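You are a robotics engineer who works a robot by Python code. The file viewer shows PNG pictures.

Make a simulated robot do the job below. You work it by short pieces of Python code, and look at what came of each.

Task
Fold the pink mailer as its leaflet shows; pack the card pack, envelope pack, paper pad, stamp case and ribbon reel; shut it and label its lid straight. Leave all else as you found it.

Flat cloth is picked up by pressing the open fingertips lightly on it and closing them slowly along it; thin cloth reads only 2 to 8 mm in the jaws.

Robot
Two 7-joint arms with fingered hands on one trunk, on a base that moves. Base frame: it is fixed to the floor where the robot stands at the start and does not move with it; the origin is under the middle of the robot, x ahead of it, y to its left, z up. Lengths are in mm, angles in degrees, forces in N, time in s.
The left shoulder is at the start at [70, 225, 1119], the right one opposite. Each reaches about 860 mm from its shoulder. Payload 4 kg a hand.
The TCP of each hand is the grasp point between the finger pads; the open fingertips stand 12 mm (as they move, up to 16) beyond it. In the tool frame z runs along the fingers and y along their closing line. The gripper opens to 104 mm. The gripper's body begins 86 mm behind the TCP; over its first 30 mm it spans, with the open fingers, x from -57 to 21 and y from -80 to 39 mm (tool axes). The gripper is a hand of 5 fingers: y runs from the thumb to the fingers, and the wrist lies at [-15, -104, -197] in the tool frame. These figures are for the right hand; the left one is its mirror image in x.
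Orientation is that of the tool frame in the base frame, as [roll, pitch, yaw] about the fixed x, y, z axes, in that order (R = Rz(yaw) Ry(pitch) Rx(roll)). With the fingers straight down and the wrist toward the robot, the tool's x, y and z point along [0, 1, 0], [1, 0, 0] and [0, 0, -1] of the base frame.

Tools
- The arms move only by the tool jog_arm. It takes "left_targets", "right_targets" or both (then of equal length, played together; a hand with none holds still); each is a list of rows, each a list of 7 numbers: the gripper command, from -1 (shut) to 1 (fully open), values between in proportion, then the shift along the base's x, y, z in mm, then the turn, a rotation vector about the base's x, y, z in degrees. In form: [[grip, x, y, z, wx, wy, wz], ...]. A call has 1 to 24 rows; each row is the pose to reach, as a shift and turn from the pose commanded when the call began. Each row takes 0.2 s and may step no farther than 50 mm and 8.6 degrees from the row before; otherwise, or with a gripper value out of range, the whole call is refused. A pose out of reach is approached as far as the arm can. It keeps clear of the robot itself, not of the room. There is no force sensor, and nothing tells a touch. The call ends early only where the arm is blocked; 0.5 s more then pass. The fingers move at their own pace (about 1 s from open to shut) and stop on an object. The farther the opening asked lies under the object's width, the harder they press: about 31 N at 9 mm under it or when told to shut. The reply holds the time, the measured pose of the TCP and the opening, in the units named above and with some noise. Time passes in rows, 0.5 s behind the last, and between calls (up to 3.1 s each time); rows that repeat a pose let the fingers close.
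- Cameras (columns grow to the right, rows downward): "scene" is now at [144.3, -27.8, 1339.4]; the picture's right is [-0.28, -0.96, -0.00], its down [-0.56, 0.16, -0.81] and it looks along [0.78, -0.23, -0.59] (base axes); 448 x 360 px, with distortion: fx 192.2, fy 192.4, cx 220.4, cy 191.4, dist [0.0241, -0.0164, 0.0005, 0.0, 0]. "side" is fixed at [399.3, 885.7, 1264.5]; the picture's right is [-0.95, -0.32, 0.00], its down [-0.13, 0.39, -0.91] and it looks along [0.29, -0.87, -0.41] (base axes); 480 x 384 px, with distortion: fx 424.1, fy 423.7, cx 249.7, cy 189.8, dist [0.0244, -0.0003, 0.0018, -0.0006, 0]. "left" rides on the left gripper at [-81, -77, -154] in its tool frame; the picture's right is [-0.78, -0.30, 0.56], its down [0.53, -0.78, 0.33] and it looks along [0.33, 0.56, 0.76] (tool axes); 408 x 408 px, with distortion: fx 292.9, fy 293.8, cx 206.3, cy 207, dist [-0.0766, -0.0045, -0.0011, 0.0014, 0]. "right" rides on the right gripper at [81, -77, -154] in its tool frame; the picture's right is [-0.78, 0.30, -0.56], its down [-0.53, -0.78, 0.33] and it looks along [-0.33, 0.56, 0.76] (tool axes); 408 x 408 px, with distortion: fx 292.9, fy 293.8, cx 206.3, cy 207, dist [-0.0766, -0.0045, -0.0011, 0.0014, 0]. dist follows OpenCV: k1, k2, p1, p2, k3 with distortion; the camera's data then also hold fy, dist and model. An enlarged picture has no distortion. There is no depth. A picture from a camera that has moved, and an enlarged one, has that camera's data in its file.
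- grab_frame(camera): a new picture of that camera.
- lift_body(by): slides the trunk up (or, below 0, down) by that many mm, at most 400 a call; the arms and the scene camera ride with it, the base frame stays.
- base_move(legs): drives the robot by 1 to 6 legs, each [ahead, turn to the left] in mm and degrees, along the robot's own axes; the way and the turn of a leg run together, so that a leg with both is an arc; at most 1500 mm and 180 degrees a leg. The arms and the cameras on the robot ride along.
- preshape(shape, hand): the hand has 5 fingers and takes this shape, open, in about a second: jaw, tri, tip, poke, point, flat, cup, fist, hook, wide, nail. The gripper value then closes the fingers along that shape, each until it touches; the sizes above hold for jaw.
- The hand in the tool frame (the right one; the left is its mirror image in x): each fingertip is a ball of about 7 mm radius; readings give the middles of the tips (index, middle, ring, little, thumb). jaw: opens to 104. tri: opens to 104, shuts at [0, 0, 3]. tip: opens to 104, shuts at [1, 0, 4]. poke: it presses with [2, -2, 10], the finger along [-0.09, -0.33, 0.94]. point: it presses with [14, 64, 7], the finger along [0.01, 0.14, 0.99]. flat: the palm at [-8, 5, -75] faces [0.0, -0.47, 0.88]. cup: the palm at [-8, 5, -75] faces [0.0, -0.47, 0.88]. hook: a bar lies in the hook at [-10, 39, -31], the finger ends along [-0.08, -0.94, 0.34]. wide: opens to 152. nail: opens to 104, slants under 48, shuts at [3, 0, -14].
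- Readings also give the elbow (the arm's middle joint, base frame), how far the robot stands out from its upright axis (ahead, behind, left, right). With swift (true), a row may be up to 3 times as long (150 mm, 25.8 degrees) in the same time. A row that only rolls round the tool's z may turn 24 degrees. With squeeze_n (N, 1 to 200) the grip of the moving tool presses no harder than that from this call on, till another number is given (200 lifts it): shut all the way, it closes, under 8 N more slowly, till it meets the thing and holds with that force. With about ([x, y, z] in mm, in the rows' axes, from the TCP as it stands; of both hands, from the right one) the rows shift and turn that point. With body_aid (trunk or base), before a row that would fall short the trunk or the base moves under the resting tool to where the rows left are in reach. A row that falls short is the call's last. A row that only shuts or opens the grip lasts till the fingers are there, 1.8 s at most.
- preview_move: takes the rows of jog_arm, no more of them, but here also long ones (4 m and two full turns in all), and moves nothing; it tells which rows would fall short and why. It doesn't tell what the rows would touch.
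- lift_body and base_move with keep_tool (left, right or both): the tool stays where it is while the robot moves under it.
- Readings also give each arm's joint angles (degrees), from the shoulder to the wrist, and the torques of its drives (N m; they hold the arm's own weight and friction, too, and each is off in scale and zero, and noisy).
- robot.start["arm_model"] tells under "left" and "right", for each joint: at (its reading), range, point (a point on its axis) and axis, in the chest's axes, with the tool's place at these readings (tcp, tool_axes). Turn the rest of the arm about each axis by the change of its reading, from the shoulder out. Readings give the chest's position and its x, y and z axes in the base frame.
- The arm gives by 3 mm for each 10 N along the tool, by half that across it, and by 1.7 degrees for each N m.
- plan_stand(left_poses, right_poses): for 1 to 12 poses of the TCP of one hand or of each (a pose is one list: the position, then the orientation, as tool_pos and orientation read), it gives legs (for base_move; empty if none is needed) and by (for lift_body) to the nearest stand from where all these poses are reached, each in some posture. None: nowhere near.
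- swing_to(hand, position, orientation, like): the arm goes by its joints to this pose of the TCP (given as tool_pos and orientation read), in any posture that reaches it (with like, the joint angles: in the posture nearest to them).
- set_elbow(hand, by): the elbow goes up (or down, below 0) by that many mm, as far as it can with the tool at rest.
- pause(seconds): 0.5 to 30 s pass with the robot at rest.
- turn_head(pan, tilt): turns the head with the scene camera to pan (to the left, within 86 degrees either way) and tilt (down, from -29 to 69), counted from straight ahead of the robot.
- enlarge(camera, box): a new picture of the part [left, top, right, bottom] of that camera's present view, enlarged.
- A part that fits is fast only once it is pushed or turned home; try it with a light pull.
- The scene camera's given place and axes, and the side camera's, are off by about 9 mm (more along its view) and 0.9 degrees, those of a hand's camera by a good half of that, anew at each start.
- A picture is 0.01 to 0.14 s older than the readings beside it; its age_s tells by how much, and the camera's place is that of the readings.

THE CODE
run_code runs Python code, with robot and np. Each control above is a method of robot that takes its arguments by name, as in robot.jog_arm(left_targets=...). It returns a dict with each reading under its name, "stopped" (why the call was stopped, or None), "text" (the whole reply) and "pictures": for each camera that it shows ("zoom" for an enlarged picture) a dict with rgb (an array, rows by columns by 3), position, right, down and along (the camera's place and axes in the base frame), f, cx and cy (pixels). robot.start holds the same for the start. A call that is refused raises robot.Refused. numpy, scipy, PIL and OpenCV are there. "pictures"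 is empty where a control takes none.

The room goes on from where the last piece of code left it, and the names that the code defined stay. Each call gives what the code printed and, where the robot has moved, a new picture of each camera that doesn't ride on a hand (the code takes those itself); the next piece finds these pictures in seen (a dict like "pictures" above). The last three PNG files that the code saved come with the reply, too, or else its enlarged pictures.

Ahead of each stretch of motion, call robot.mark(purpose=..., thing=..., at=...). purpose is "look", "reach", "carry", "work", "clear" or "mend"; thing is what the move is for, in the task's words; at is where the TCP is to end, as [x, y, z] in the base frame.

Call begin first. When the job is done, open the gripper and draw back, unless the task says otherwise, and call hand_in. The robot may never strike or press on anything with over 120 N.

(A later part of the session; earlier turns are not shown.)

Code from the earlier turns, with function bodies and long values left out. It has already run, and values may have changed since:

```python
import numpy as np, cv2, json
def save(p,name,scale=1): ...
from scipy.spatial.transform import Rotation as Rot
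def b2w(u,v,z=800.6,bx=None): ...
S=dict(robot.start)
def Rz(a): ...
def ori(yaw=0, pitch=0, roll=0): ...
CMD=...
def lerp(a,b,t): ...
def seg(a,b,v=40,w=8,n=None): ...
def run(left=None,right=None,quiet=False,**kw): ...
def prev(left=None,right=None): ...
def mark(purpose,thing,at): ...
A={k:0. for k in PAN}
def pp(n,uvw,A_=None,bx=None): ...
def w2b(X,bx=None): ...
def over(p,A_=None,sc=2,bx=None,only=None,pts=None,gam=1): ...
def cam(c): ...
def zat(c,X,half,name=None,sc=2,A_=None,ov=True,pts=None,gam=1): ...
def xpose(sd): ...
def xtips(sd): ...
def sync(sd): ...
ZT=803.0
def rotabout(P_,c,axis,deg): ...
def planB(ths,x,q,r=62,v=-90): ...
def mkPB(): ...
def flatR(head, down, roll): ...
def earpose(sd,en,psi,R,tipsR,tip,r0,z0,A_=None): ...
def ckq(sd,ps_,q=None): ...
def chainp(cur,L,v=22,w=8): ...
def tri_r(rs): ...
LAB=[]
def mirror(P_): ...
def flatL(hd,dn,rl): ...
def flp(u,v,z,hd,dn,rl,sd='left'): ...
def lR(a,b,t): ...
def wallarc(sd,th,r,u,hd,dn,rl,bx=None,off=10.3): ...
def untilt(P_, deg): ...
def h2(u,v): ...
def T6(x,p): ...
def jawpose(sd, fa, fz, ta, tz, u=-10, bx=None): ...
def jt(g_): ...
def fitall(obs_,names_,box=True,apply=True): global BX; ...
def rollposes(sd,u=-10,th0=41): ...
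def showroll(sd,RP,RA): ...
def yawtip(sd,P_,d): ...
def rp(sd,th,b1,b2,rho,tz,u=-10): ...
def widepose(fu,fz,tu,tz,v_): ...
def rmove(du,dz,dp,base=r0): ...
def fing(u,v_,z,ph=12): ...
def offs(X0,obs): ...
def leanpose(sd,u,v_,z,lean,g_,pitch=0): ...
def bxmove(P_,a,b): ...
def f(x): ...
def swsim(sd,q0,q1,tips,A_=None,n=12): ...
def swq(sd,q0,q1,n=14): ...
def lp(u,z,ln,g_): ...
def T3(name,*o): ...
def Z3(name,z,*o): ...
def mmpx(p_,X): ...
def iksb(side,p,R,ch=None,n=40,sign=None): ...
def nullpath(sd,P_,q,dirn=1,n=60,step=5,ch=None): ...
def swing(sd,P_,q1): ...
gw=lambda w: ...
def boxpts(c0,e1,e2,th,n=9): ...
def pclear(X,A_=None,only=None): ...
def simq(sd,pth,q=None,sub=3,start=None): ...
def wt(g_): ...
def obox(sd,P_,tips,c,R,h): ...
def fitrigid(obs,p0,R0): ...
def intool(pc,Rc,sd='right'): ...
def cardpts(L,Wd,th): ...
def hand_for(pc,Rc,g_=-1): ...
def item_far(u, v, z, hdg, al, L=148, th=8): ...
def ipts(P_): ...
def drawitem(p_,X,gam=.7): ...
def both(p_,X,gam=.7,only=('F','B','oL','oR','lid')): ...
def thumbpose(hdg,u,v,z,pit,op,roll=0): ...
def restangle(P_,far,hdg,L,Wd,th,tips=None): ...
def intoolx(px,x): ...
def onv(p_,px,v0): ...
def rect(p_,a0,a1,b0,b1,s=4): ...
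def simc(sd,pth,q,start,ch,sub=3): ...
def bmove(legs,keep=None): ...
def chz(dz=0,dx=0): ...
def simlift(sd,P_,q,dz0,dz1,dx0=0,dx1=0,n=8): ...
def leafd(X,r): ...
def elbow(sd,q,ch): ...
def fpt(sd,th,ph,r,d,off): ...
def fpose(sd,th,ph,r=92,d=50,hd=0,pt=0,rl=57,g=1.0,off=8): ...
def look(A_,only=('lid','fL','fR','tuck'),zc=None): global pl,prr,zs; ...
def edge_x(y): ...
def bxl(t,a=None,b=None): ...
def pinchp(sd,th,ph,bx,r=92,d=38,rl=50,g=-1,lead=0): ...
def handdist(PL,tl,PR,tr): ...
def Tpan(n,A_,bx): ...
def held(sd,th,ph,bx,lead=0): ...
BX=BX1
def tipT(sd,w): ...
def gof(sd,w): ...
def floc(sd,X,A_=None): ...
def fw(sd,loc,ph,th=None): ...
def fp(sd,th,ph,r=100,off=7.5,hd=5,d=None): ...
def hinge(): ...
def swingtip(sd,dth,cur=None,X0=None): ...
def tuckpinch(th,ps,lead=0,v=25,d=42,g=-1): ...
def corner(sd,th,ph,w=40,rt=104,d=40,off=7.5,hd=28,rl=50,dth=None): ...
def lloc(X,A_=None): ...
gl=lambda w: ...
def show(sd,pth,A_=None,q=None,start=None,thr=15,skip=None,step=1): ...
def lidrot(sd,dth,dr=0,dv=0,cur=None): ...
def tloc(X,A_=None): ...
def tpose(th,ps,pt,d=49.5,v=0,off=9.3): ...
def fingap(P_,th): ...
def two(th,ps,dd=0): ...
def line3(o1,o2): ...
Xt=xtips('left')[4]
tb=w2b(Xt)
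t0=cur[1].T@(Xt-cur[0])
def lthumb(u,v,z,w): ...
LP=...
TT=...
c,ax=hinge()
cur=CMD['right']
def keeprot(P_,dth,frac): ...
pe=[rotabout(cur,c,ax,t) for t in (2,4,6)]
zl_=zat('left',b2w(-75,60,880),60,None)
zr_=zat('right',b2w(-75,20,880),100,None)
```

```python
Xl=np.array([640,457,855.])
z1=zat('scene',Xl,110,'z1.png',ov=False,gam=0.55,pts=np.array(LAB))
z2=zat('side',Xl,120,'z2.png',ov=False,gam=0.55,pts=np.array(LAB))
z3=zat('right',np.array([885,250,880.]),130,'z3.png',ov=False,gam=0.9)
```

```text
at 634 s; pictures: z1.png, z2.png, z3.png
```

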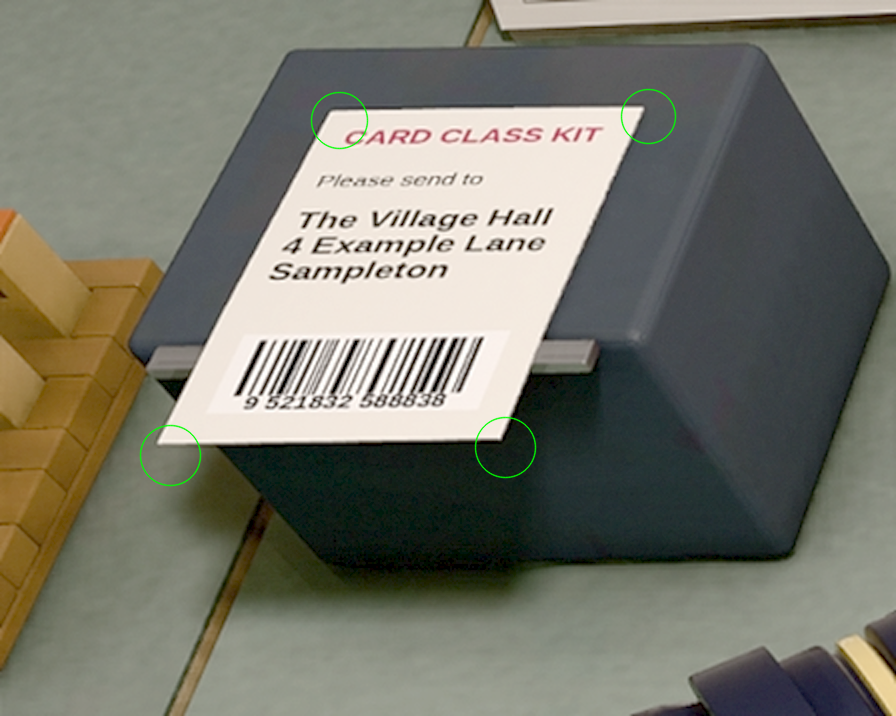

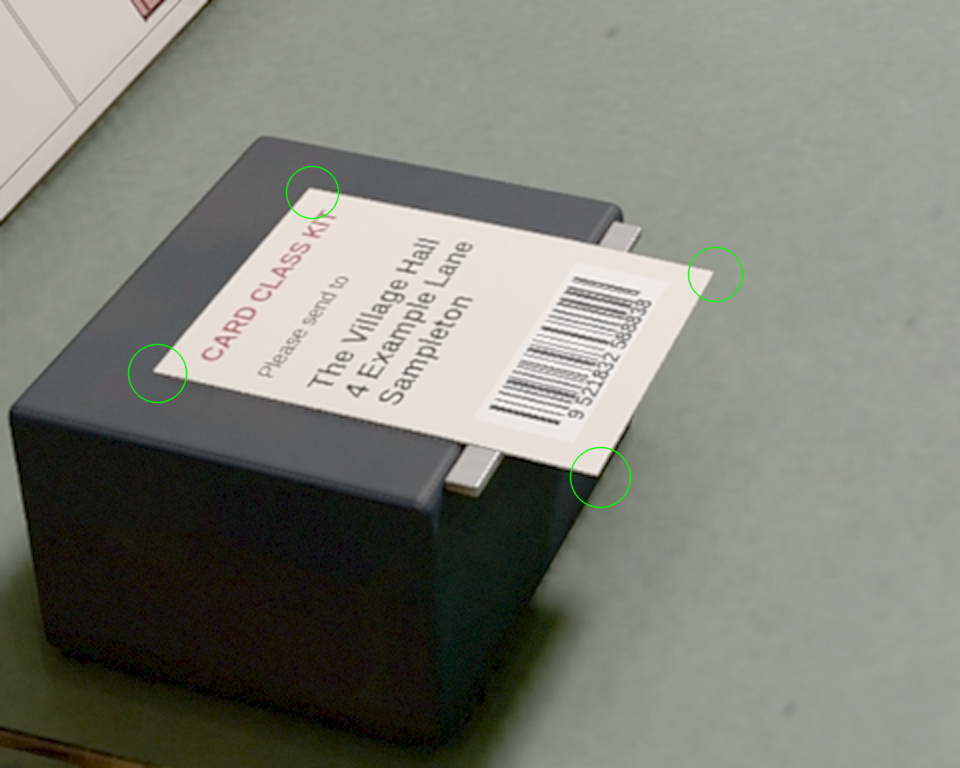

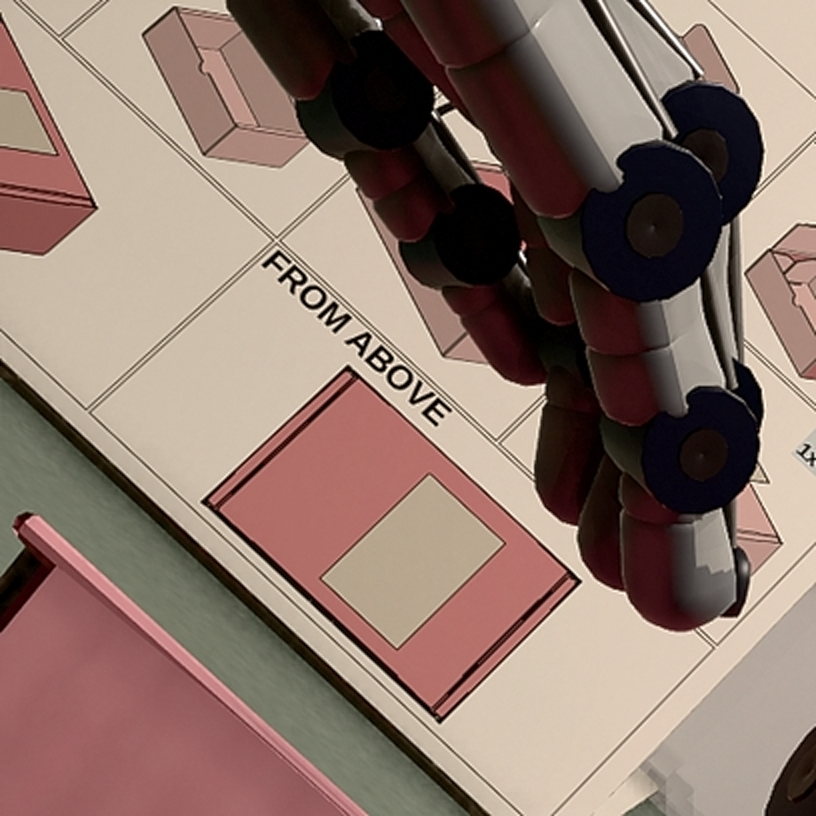

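```python
H_=cv2.getPerspectiveTransform(np.float32([(350,366),(581,581),(440,721),(203,502)]),np.float32([(76,117.5),(76,-117.5),(-76,-117.5),(-76,117.5)]))
Lq=cv2.perspectiveTransform(np.float32([[(429,474),(505,544),(397,650),(321,578)]]),H_)[0]; print(Lq.round(1),Lq.mean(0))
L2=[T3('FR',(z1,(643,107)),(z2,(310,187))),T3('FL',(z1,(331,111)),(z2,(154,370))),T3('NR',(z1,(501,439)),(z2,(713,271))),T3('NL',(z1,(158,443)),(z2,(597,474)))]
T3('bar front R',(z1,(589,362)),(z2,(641,227))); T3('bar front L',(z1,(146,367)),(z2,(480,487)))
for nm_,a,b in (('NR',(501,439),(713,271)),('NL',(158,443),(597,474)),('FR',(643,107),(310,187)),('FL',(331,111),(154,370)),('barR',(589,362),(641,227)),('barL',(146,367),(480,487))): Z3(nm_,873.5,(z1,a),(z2,b))
```

```text
[[ 56.4  18.8]
 [ 56.8 -57.9]
 [-58.8 -58.3]
 [-57.8  18.3]] [ -0.87 -19.77]
FR [708.  421.  876.1] [0.2, 0.2]
FL [706.3 497.4 875.9] [0.3, 0.3]
NR [593.4 418.1 875. ] [0.3, 0.3]
NL [591.7 494.7 875.1] [0.6, 0.6]
bar front R [618.5 406.5 874.6] [0.5, 0.5]
bar front L [615.4 506.8 875.3] [1.0, 1.0]
NR [array([595.3, 419.6]), array([593.9, 416.6])]
NL [array([594.1, 496.7]), array([591.9, 493.6])]
FR [array([711.7, 423.6]), array([709.8, 418. ])]
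FL [array([710. , 500.3]), array([707.8, 495.3])]
barR [array([620.5, 407.7]), array([618.6, 405.6])]
barL [array([618.8, 509.3]), array([615.3, 505.9])]
at 634 s; pictures: none, as the robot has not moved
```

```python
sync('left'); sync('right'); RB=Rz(BX['yaw'])
p,R=xpose('right'); TT=(xtips('right')-p)@R; w0=76*(CMD['right'][2]+1); R_now=R
li=lloc(xtips('right')[0]); print(li,w2b(xtips('right')[4]),w0)
def presspose(th,dp,w,extra=0):
    Rr=Rot.from_rotvec(RB@np.array([0,-1.,0])*np.radians(dp)).as_matrix()@R_now
    Xi=pp('lid',[li[0],li[1],-10.5+extra],{'lid':th})
    return [Xi-Rr@(TT[0]+[0,(w-w0)/2,0]),Rr,gw(w)]
sch=[(67,-5,66,0),(68,-10,76,0),(70,-13,86,0),(75,-14,90,0),(81,-14,90,0),(86,-14,90,0),(89.5,-14,90,0),(91,-14,90,2)]
pp_=[presspose(*s_) for s_ in sch]
qr=show('right',pp_,[{'lid':s_[0],'tuck':min(101,101-(s_[0]-66)*.45)} for s_ in sch],thr=14)
for P_,s_ in zip(pp_,sch): print(w2b(P_[0]+P_[1]@(TT[4]-[0,(s_[2]-w0)/2,0])).round(),end=' ')
RLab=ori(1.4,68,0)@Rot.from_rotvec([0,0,np.radians(5.5)]).as_matrix()
GLab=[np.array([604.5,450.,875.]),RLab,gl(30)]
PreL=[GLab[0]+[-42,-1,3],RLab,gl(34)]
cur=CMD['left']
Y1=[cur[0]+RB@np.array([0,8,16.]),cur[1],gl(80)]
Y2=[np.array([490,230,945.]),lerp(cur,PreL,.35)[1],gl(60)]
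Y3=[np.array([525,400,905.]),lerp(cur,PreL,.9)[1],gl(40)]
pl_=chainp(cur,[Y1,Y2,Y3,PreL],v=36,w=7)
print()
ql=show('left',pl_,thr=25)
ql=show('left',[GLab],q=ql,start=PreL,thr=25)
prev(left=pl_,right=pp_)
```

```text
[255.82  31.41 -10.05] [-75.74   3.87  81.5 ] 57.481034364068236
r True [ 42  30 -69 133  -2 -74  59] [-54  13 105] [ 266 -375  927] {'F': (5, 'thumbtip'), 'lid': (-2, 'indextip'), 'tuck': (5, 'thumbtip')}
r True [ 44  30 -68 133   5 -77  58] [-61  12 105] [ 272 -373  932] {'F': (13, 'thumbtip'), 'lid': (-2, 'indextip')}
r True [ 44  30 -67 134   9 -79  58] [-67  10 101] [ 274 -373  934] {'lid': (-2, 'indextip')}
r True [ 43  30 -67 134   8 -79  58] [-73   9  93] [ 270 -375  931] {'lid': (-2, 'middletip')}
r True [ 42  30 -68 134   7 -78  59] [-76   9  82] [ 263 -377  927] {'lid': (-2, 'middletip')}
r True [ 41  31 -69 133   5 -76  59] [-78   9  73] [ 258 -379  923] {'lid': (-3, 'middletip')}
r True [ 40  31 -70 133   4 -76  59] [-78   9  67] [ 255 -380  921] {'lid': (-3, 'middletip')}
r True [ 40  31 -70 132   3 -75  60] [-78   9  62] [ 252 -381  919] {'lid': (-5, 'middletip')}
[-86.   1.  82.] [-99.  -2.  82.] [-111.   -5.   79.] [-119.   -6.   70.] [-122.   -6.   60.] [-124.   -6.   51.] [-124.   -6.   44.] [-124.   -6.   39.] 
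l True [ 31  66 -52 124  58  -2  15] [-12 101 139] [ 155  520 1019] {'eFL': (23, 'thumbtip'), 'lid': (14, 'thumbtip'), 'fL': (5, 'thumbtip'), 'oL': (20, 'thumbtip'), 'sL': (18, 'thumbtip'), 'iL': (21, 'thumbtip')}
l True [ 17  67 -38 125  55  -2  15] [ -7 130 140] [ 125  524 1011] {}
l True [  4  67 -24 126  52  -1  15] [ -2 160 141] [  96  525 1004] {}
l True [ -7  66 -12 126  50  -1  14] [  3 190 141] [ 70 524 998] {}
l True [-16  64  -3 126  48   1  12] [  8 220 142] [ 46 520 992] {}
l True [-21  59   3 123  46   3  10] [ 19 253 134] [ 26 510 976] {}
l True [-24  55   6 121  44   5   7] [ 29 286 126] [ 10 497 960] {}
l True [-25  51   9 117  42   8   5] [ 40 319 118] [  0 484 944] {}
l True [-24  47  10 113  41  10   3] [ 51 352 110] [ -5 469 928] {}
l True [-22  43  11 109  39  13   0] [ 62 385 102] [ -5 455 913] {}
l True [-18  43   8 102  39  17   1] [ 83 407  88] [ 13 455 908] {}
l True [-13  43   5  95  38  21   1] [105 429  75] [ 34 454 903] {'table': (24, 'wrist'), 'things': (17, 'indextip')}
l True [-3 44 -1 87 37 21  2] [147 425  72] [ 76 452 900] {'table': (16, 'wrist'), 'things': (-8, 'thumbtip')}
every row is in reach
at 634 s; pictures: scene, side
```

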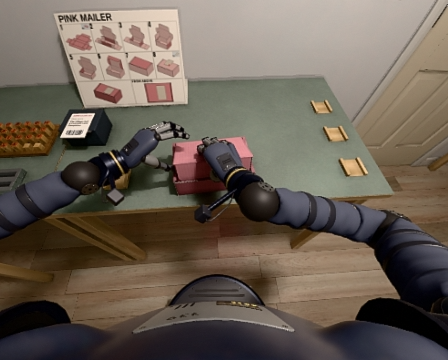

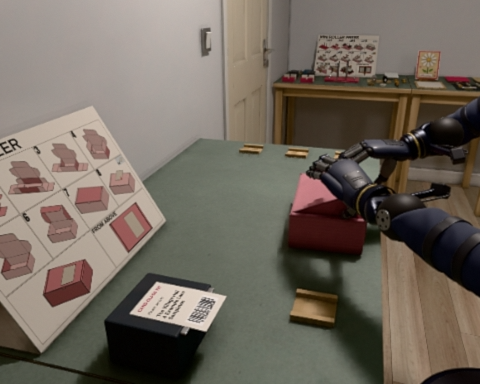

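```python
mark('work','pink mailer lid',pp_[-1][0])
run(left=pl_,right=pp_)
print(w2b(xtips('right')).round(1))
A.update({'lid':90.5,'tuck':89,'fL':90,'fR':90})
zs=zat('scene',b2w(0,0,870),170,'zs.png',ov=False,gam=0.8)
zd=zat('side',b2w(0,0,860),140,'zd.png',ov=False,gam=0.7)
pl=cam('left'); prr=cam('right'); save(np.hstack([over(pl,only=[],pts=np.array(L2)),over(prr,only=['lid','F'])]),'zl.png')
```

```text
left t 637.0 pos [561.75 448.   869.87] err(box) [-0.86 -0.91 -8.13] rot err [-0.14 -0.5  -0.34] gap 34.7 q [-13.  44.   4.  93.  38.  23.   1.]
right t 637.0 pos [430.57  14.09 865.29] err(box) [2.49 2.68 0.48] rot err [ 0.5  -0.72  0.22] gap 93.2 q [ 39.  31. -70. 132.   2. -74.  60.]
[[ -29.5   34.9   78.9]
 [ -24.6   18.9   79. ]
 [ -19.2    1.9   80.8]
 [ -21.7  -15.7   93.6]
 [-121.7   -3.5   40.1]]
at 637 s; pictures: scene, side, zs.png, zd.png, zl.png
```

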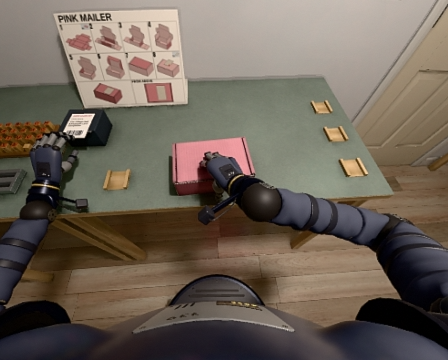

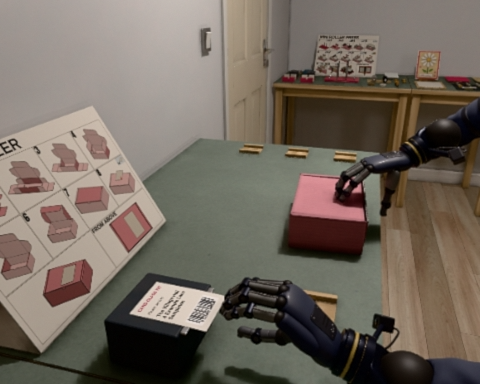

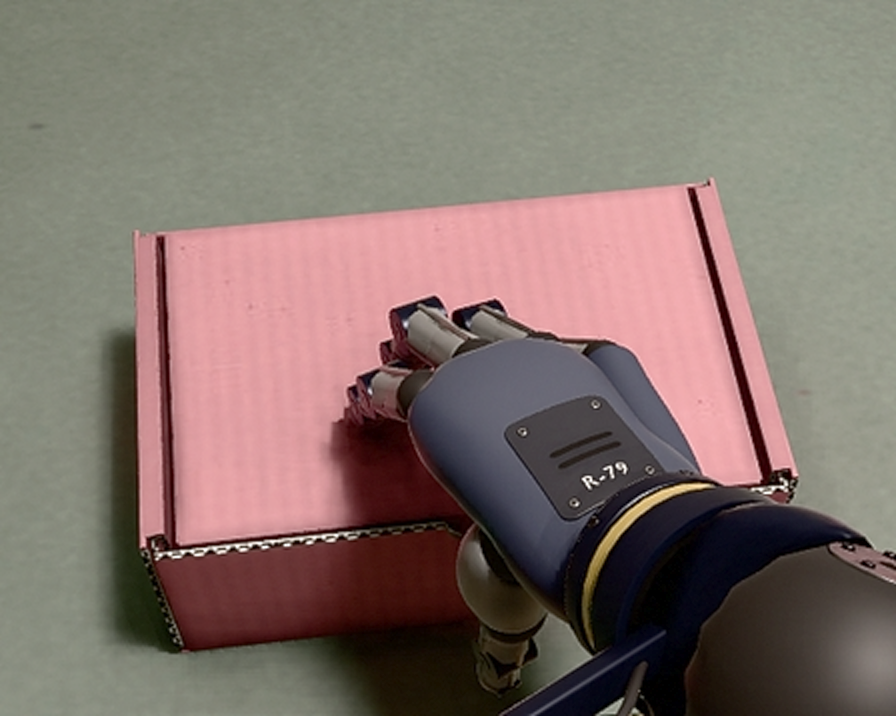

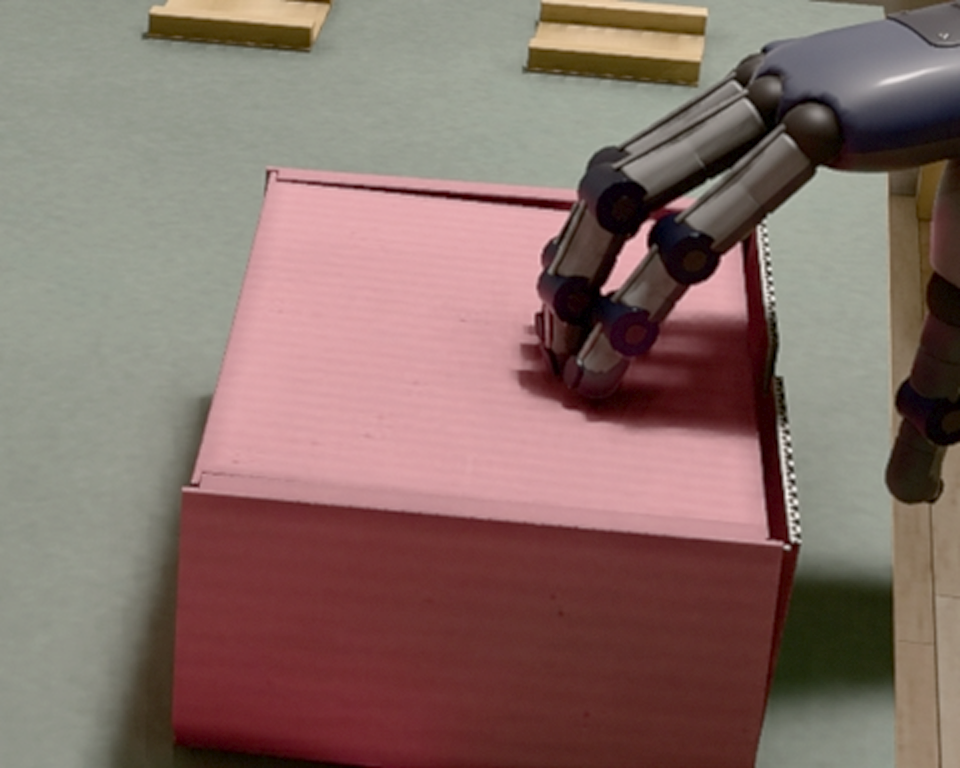

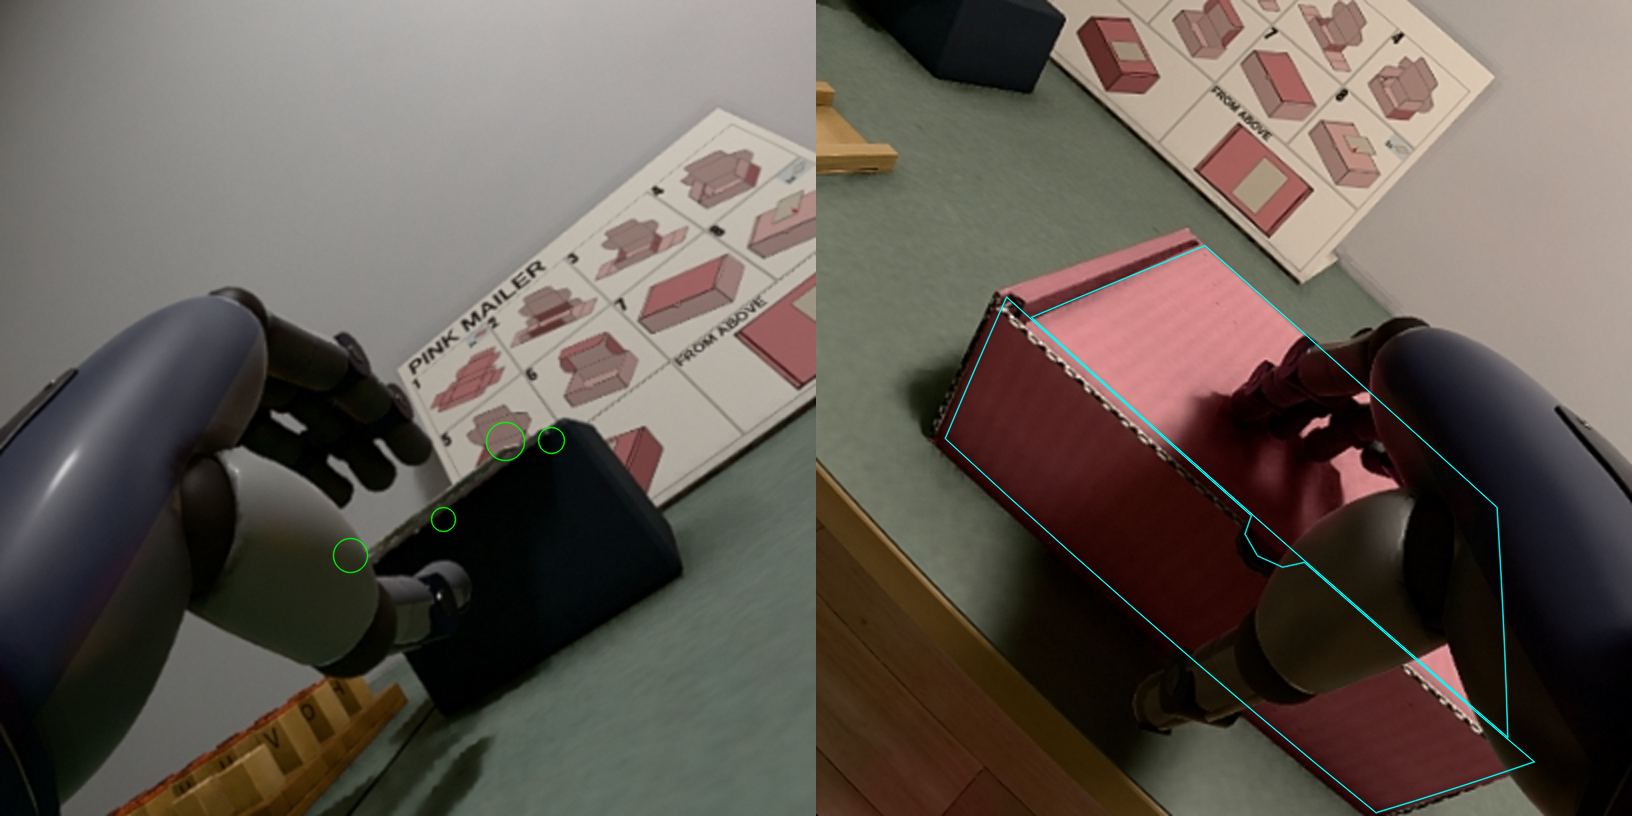

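```python
sync('left'); sync('right'); cur=CMD['right']
PARK=[b2w(25,-105,940),RB@ori(45,5,7),gw(20)]
Z1=[cur[0]+RB@np.array([0,0,30.]),lerp(cur,PARK,.1)[1],gw(85)]
Z2=[b2w(-50,-20,935),lerp(cur,PARK,.5)[1],gw(60)]
pr=chainp(cur,[Z1],v=12)+chainp(Z1,[Z2,PARK],v=30,w=7)
show('right',pr,thr=14)
mark('clear','pink mailer lid',PARK[0])
if prev(right=pr): run(right=pr)
zs=zat('scene',b2w(0,0,870),170,'zs.png',ov=False,gam=0.8)
zd=zat('side',b2w(0,0,860),140,'zd.png',ov=False,gam=0.7)
zl_=zat('left',np.array([595,440,875.]),45,'zl.png',ov=False,gam=0.5,pts=np.array(L2[2:]))
```

```text
r True [ 40  31 -69 133   5 -75  59] [-76  12  72] [ 259 -380  923] {'lid': (4, 'middletip')}
r True [ 42  31 -68 134   8 -76  58] [-76  12  82] [ 266 -380  929] {'lid': (13, 'middletip')}
r True [ 44  31 -67 134  11 -77  57] [-76  12  92] [ 272 -379  935] {}
r True [ 50  34 -63 132  27 -73  51] [-63  -4 112] [ 285 -399  966] {}
r True [ 55  37 -60 128  42 -70  42] [-50 -20 132] [ 294 -413  994] {}
r True [ 58  40 -59 123  52 -66  34] [-31 -41 133] [ 292 -426 1009] {}
r True [ 60  42 -59 117  62 -64  24] [-12 -62 134] [ 292 -433 1020] {}
r True [ 62  42 -58 110  71 -64  13] [  6 -84 136] [ 295 -435 1029] {}
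r True [ 64  41 -57 102  78 -65   3] [  25 -105  137] [ 301 -432 1036] {}
every row is in reach
right t 639.3 pos [544.92 -92.15 937.28] err(box) [ 0.47 -1.48 -2.72] rot err [-0.41  0.7   0.06] gap 24.3 q [ 64.  41. -57. 101.  79. -66.   3.]
at 639 s; pictures: scene, side, zs.png, zd.png, zl.png
```

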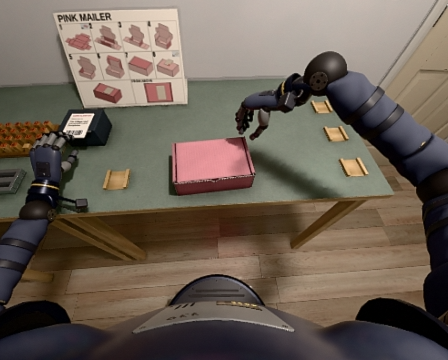

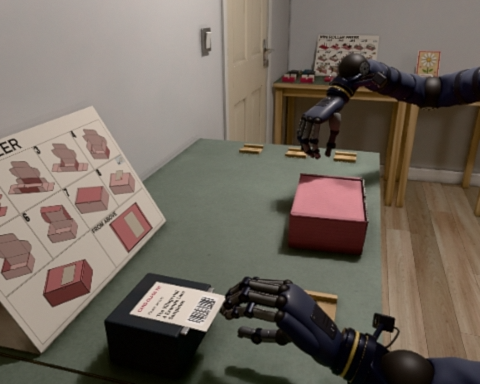

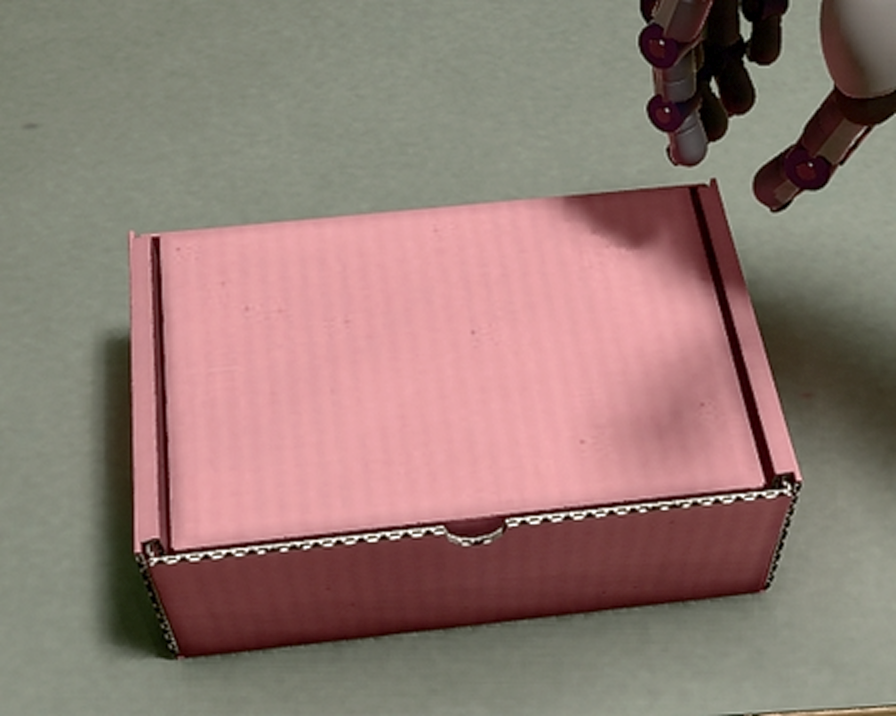

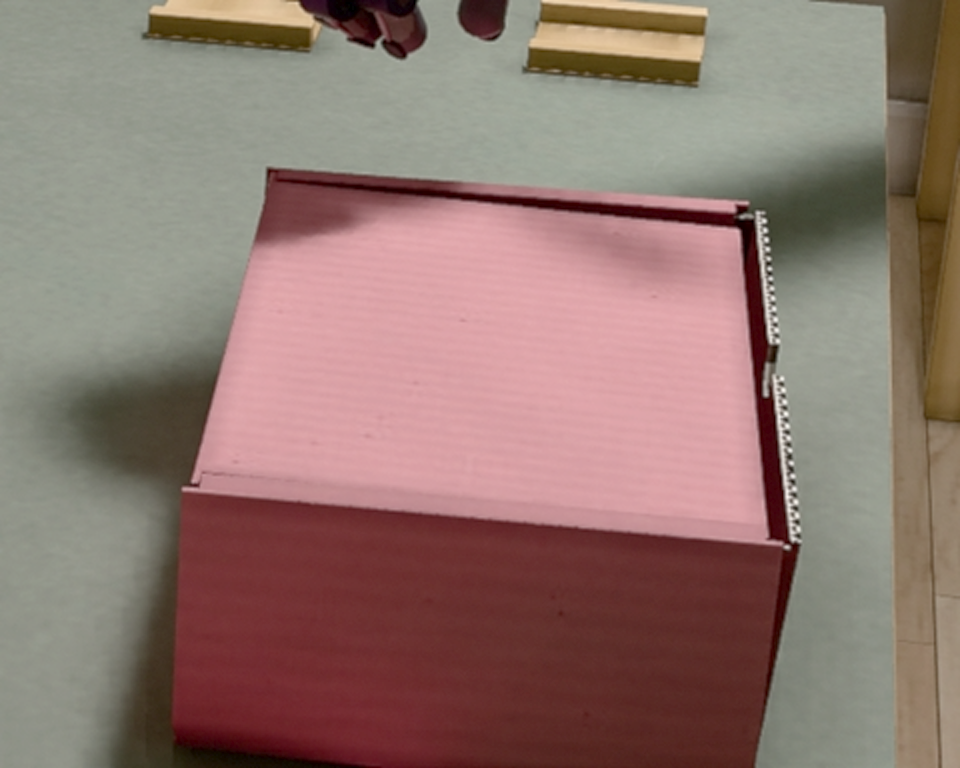

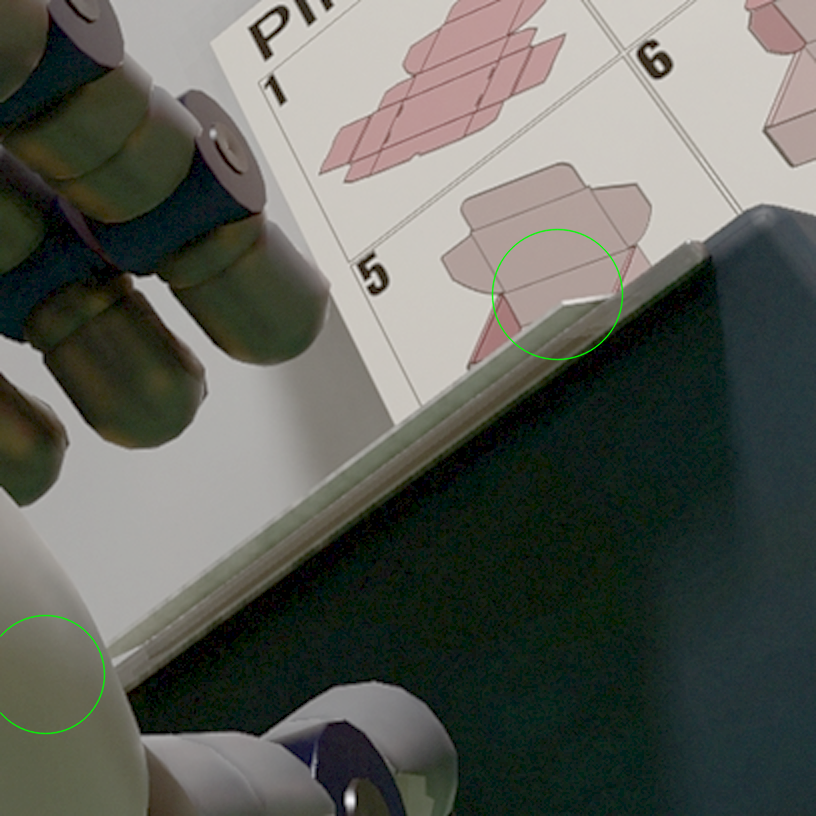

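```python
GLab=[np.array([604.,450.,877.]),RLab,gl(26)]
pg=seg(CMD['left'],[GLab[0]+[-12,0,0],RLab,gl(28)],n=2)+[GLab]
print([k for k,_ in simq('left',pg)])
mark('reach','label',GLab[0])
if prev(left=pg): run(left=pg)
print(xtips('left').round(1))
z2=zat('side',np.array([620,457,872.]),80,'z2.png',ov=False,gam=0.6)
zl_=zat('left',np.array([605,445,875.]),45,'zl.png',ov=False,gam=0.5)
```

```text
[True, True, True]
every row is in reach
left t 640.9 pos [603.99 449.07 879.59] err(box) [-0.12 -0.92  2.59] rot err [0.47 0.07 0.32] gap 26.7 q [-3. 44. -0. 88. 37. 20.  1.]
[[614.9 441.1 895.6]
 [614.8 457.4 897.2]
 [612.2 475.  902.6]
 [601.2 489.6 908.5]
 [598.6 450.4 859.2]]
at 641 s; pictures: scene, side, z2.png, zl.png
```

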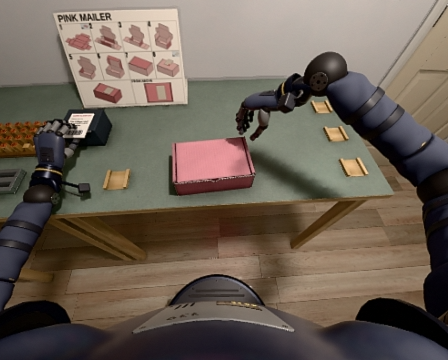

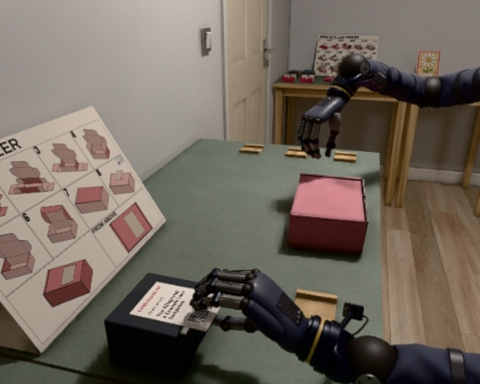

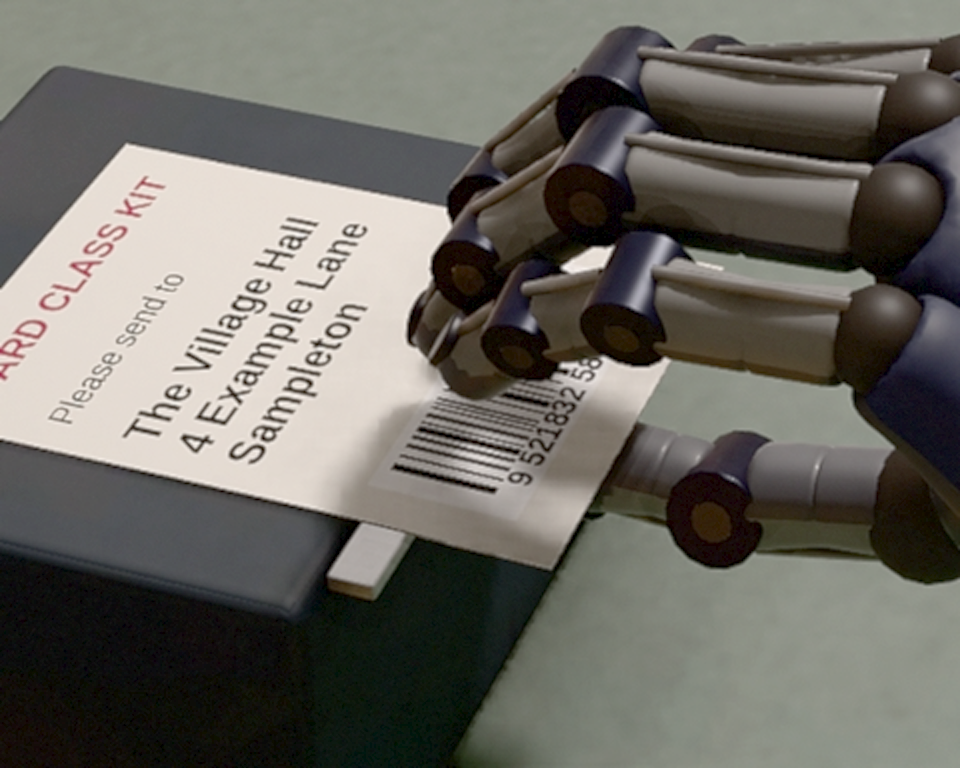

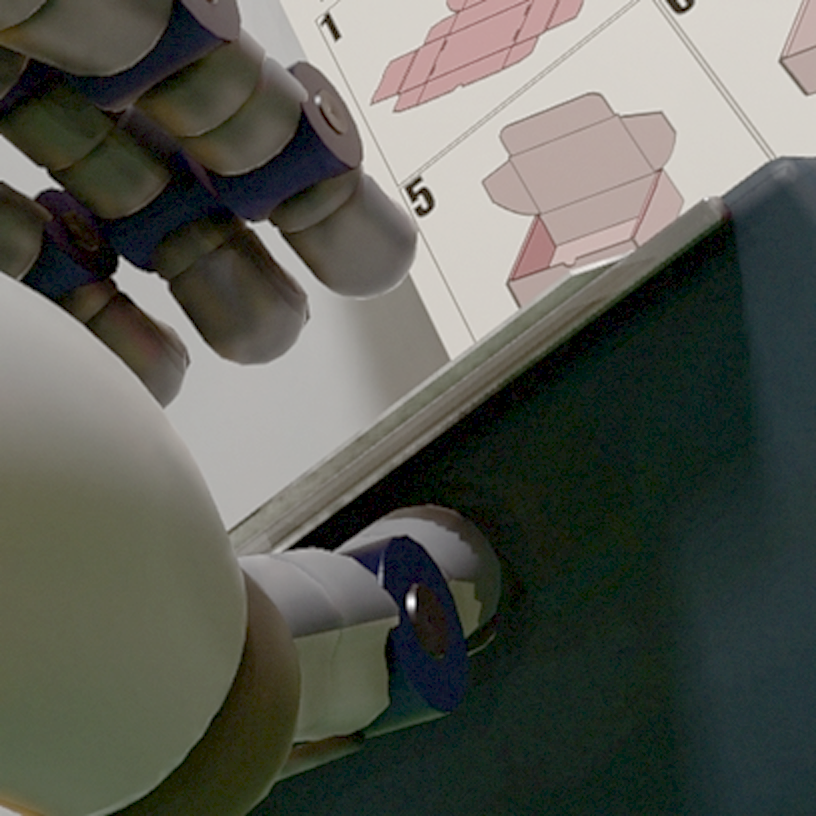

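```python
sync('left')
G1=[np.array([604.5,449.5,876.8]),RLab,gl(8)]; G2=[G1[0],RLab,-1]
run(left=[G1,G2,G2,G2],squeeze_n=15)
print(xtips('left').round(1))
z1=zat('side',np.array([635,457,875.]),100,'z1.png',ov=False,gam=0.6)
mark('carry','label',G1[0]+[-8,0,45])
run(left=seg(G2,[G1[0]+[-8,0,45],RLab,-1],n=5))
z2=zat('side',np.array([635,457,890.]),100,'z2.png',ov=False,gam=0.6)
z3=zat('scene',np.array([635,457,890.]),110,'z3.png',ov=False,gam=0.6)
print(S['left_fingertips'])
```

```text
left t 643.1 pos [606.12 450.91 878.03] err(box) [1.77 1.21 1.23] rot err [-0.07 -0.42 -0.14] gap 0.1 q [-3. 44. -2. 87. 37. 21.  2.]
[[611.4 442.5 879.9]
 [609.7 461.1 880.8]
 [607.3 478.7 881.4]
 [596.7 492.4 888.2]
 [605.6 451.  870.7]]
left t 644.6 pos [598.94 450.49 919.55] err(box) [ 2.53  0.71 -2.25] rot err [-0.12  0.16 -0.15] gap 0.1 q [-6. 45.  5. 95. 39. 14.  2.]
[[-7.2, 3.1, 3.9], [10.9, 4.1, 4.1], [26.6, -2.9, -1.0], [42.1, 2.4, -11.7], [-1.0, -6.0, 1.3]]
at 645 s; pictures: scene, side, z1.png, z2.png, z3.png
```

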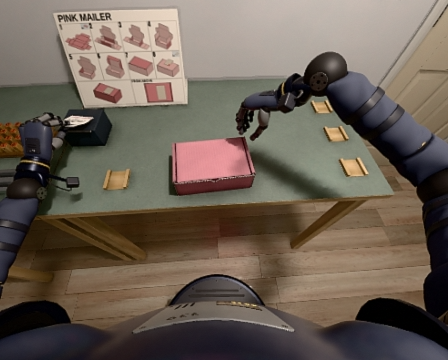

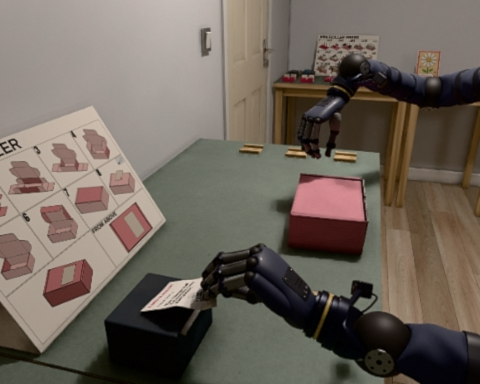

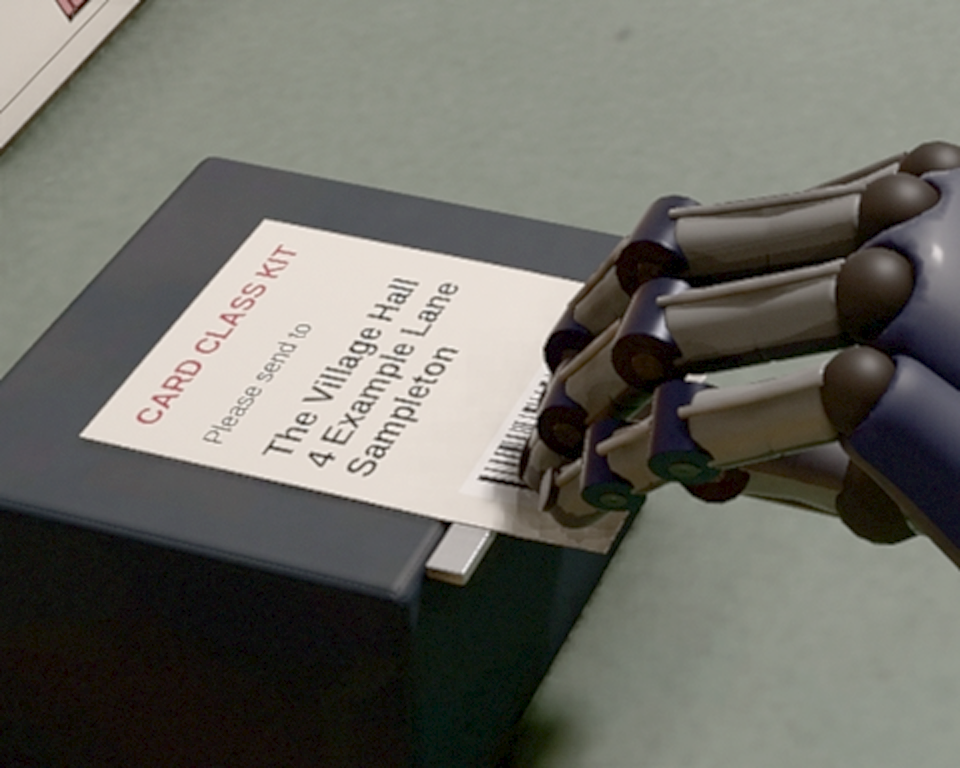

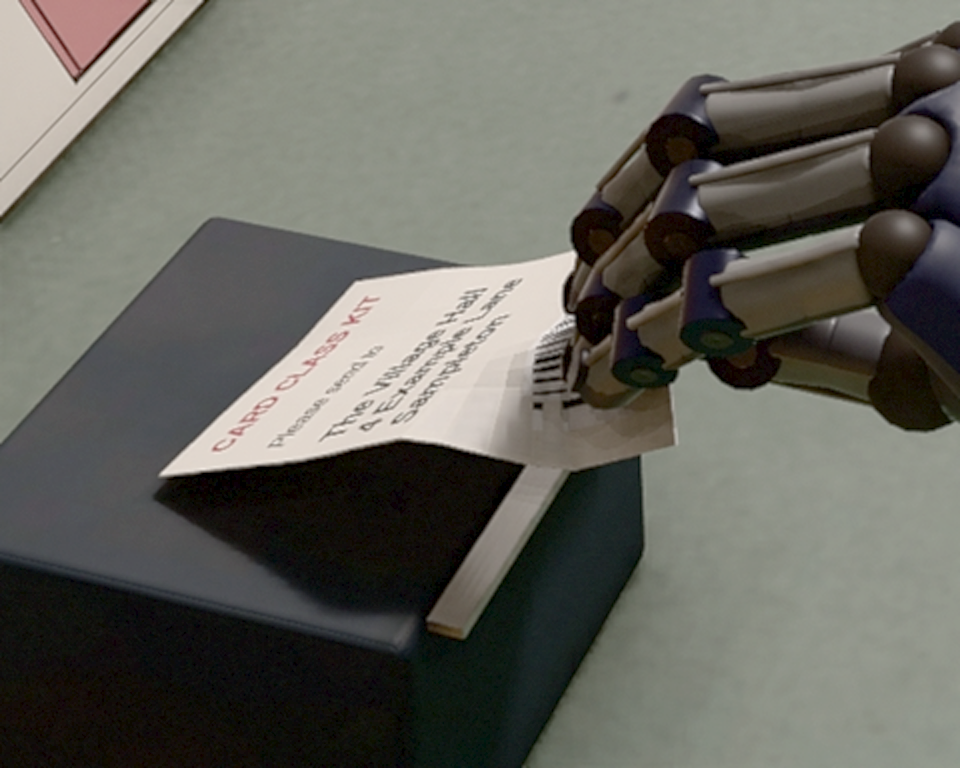

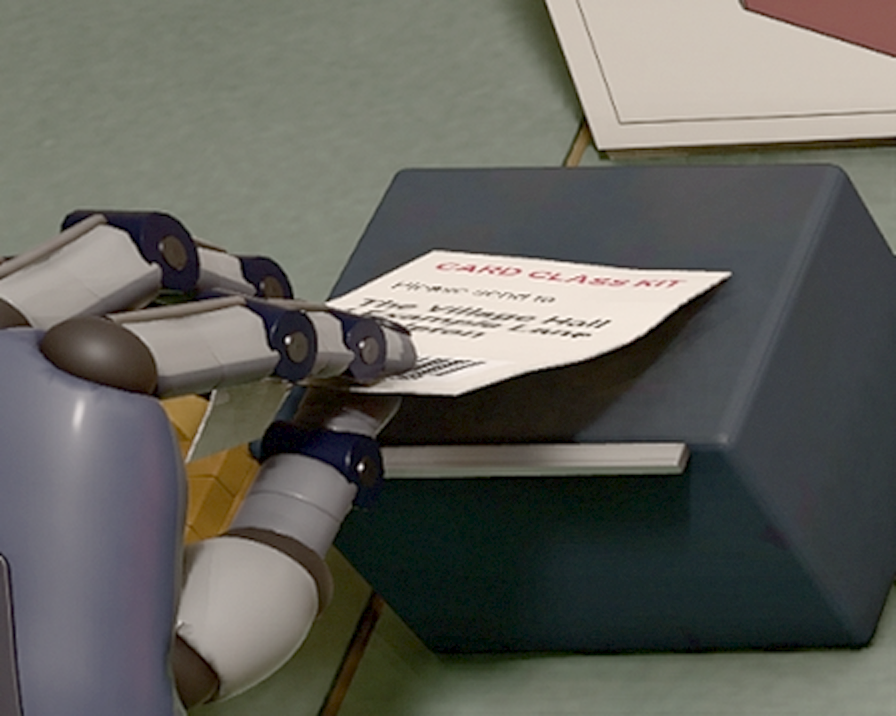

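```python
zr=zat('right',b2w(10,-40,877),140,'zr.png',ov=False,gam=0.8)
zs=zat('scene',b2w(0,0,870),170,'zs.png',ov=False,gam=0.8)
zd=zat('side',b2w(0,0,860),140,'zd.png',ov=False,gam=0.7)
sync('left')
def RLp(hd,pt): return ori(hd,pt,0)@Rot.from_rotvec([0,0,np.radians(5.5)]).as_matrix()
for pt in (72,80):
  HL=[b2w(-46,-26,935),RLp(BX['yaw'],pt),-1]
  C1=[CMD['left'][0]+[-12,-4,32],RLp(1.4,71),-1]; C2=[np.array([520,250,955.]),RLp(4,pt),-1]
  pc=chainp(CMD['left'],[C1],v=16)+chainp(C1,[C2,HL],v=40)+[[b2w(-46,-26,897),HL[1],-1]]
  show('left',pc,thr=20,step=2)
  print(handdist(pc[-1],jt(-1),CMD['right'],jt(gl(24))))
```

```text
l True [-6 45  6 97 39 13  1] [137 426 127] [ 63 459 906] {}
l True [ -8  44   9 100  39  13   0] [129 424 149] [ 56 456 904] {}
l True [-10  30  12 111  35   4  -8] [ 99 361 150] [ 40 394 857] {}
l True [-11  16  11 121  29  -2 -15] [ 69 299 151] [ 25 322 826] {}
l True [-14   4   5 127  22  -4 -21] [ 40 236 152] [  7 248 815] {}
l True [-18  -9  -4 128  13  -2 -29] [ 15 161 146] [-14 173 823] {}
l True [-23 -19 -15 125   6   5 -36] [ -9  86 141] [-37 111 847] {}
l True [-26 -23 -27 118  25  16 -65] [-34  11 135] [-48  88 861] {}
l True [-23 -19 -32 107  33  29 -71] [-46 -26  94] [-38 109 848] {'F': (0, 'thumb'), 'lid': (0, 'thumb'), 'tuck': (2, 'thumb')}
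(83, 'indextip', 'indextip')
l True [-6 45  6 97 39 13  1] [137 426 127] [ 63 459 906] {}
l True [ -8  44   9 100  39  13   0] [129 424 149] [ 56 456 904] {}
l True [-10  31  11 110  35   8  -8] [ 99 361 150] [ 39 396 858] {}
l True [-12  18   8 117  30   8 -16] [ 69 299 151] [ 23 331 830] {}
l True [-15   8   2 121  24  11 -22] [ 40 236 152] [  4 272 818] {}
l True [-17  -3  -6 123  17  12 -31] [ 15 161 146] [-12 204 819] {}
l True [-21 -13 -16 120  11  18 -38] [ -9  86 141] [-29 147 833] {}
l True [-24 -21 -24 113   6  25 -45] [-34  11 135] [-41  99 853] {}
l True [-23 -21 -28 102  10  36 -50] [-46 -26  94] [-35 100 850] {'F': (-5, 'thumb'), 'lid': (-3, 'thumb'), 'tuck': (-2, 'thumb')}
(84, 'indextip', 'indextip')
at 645 s; pictures: zr.png, zs.png, zd.png
```

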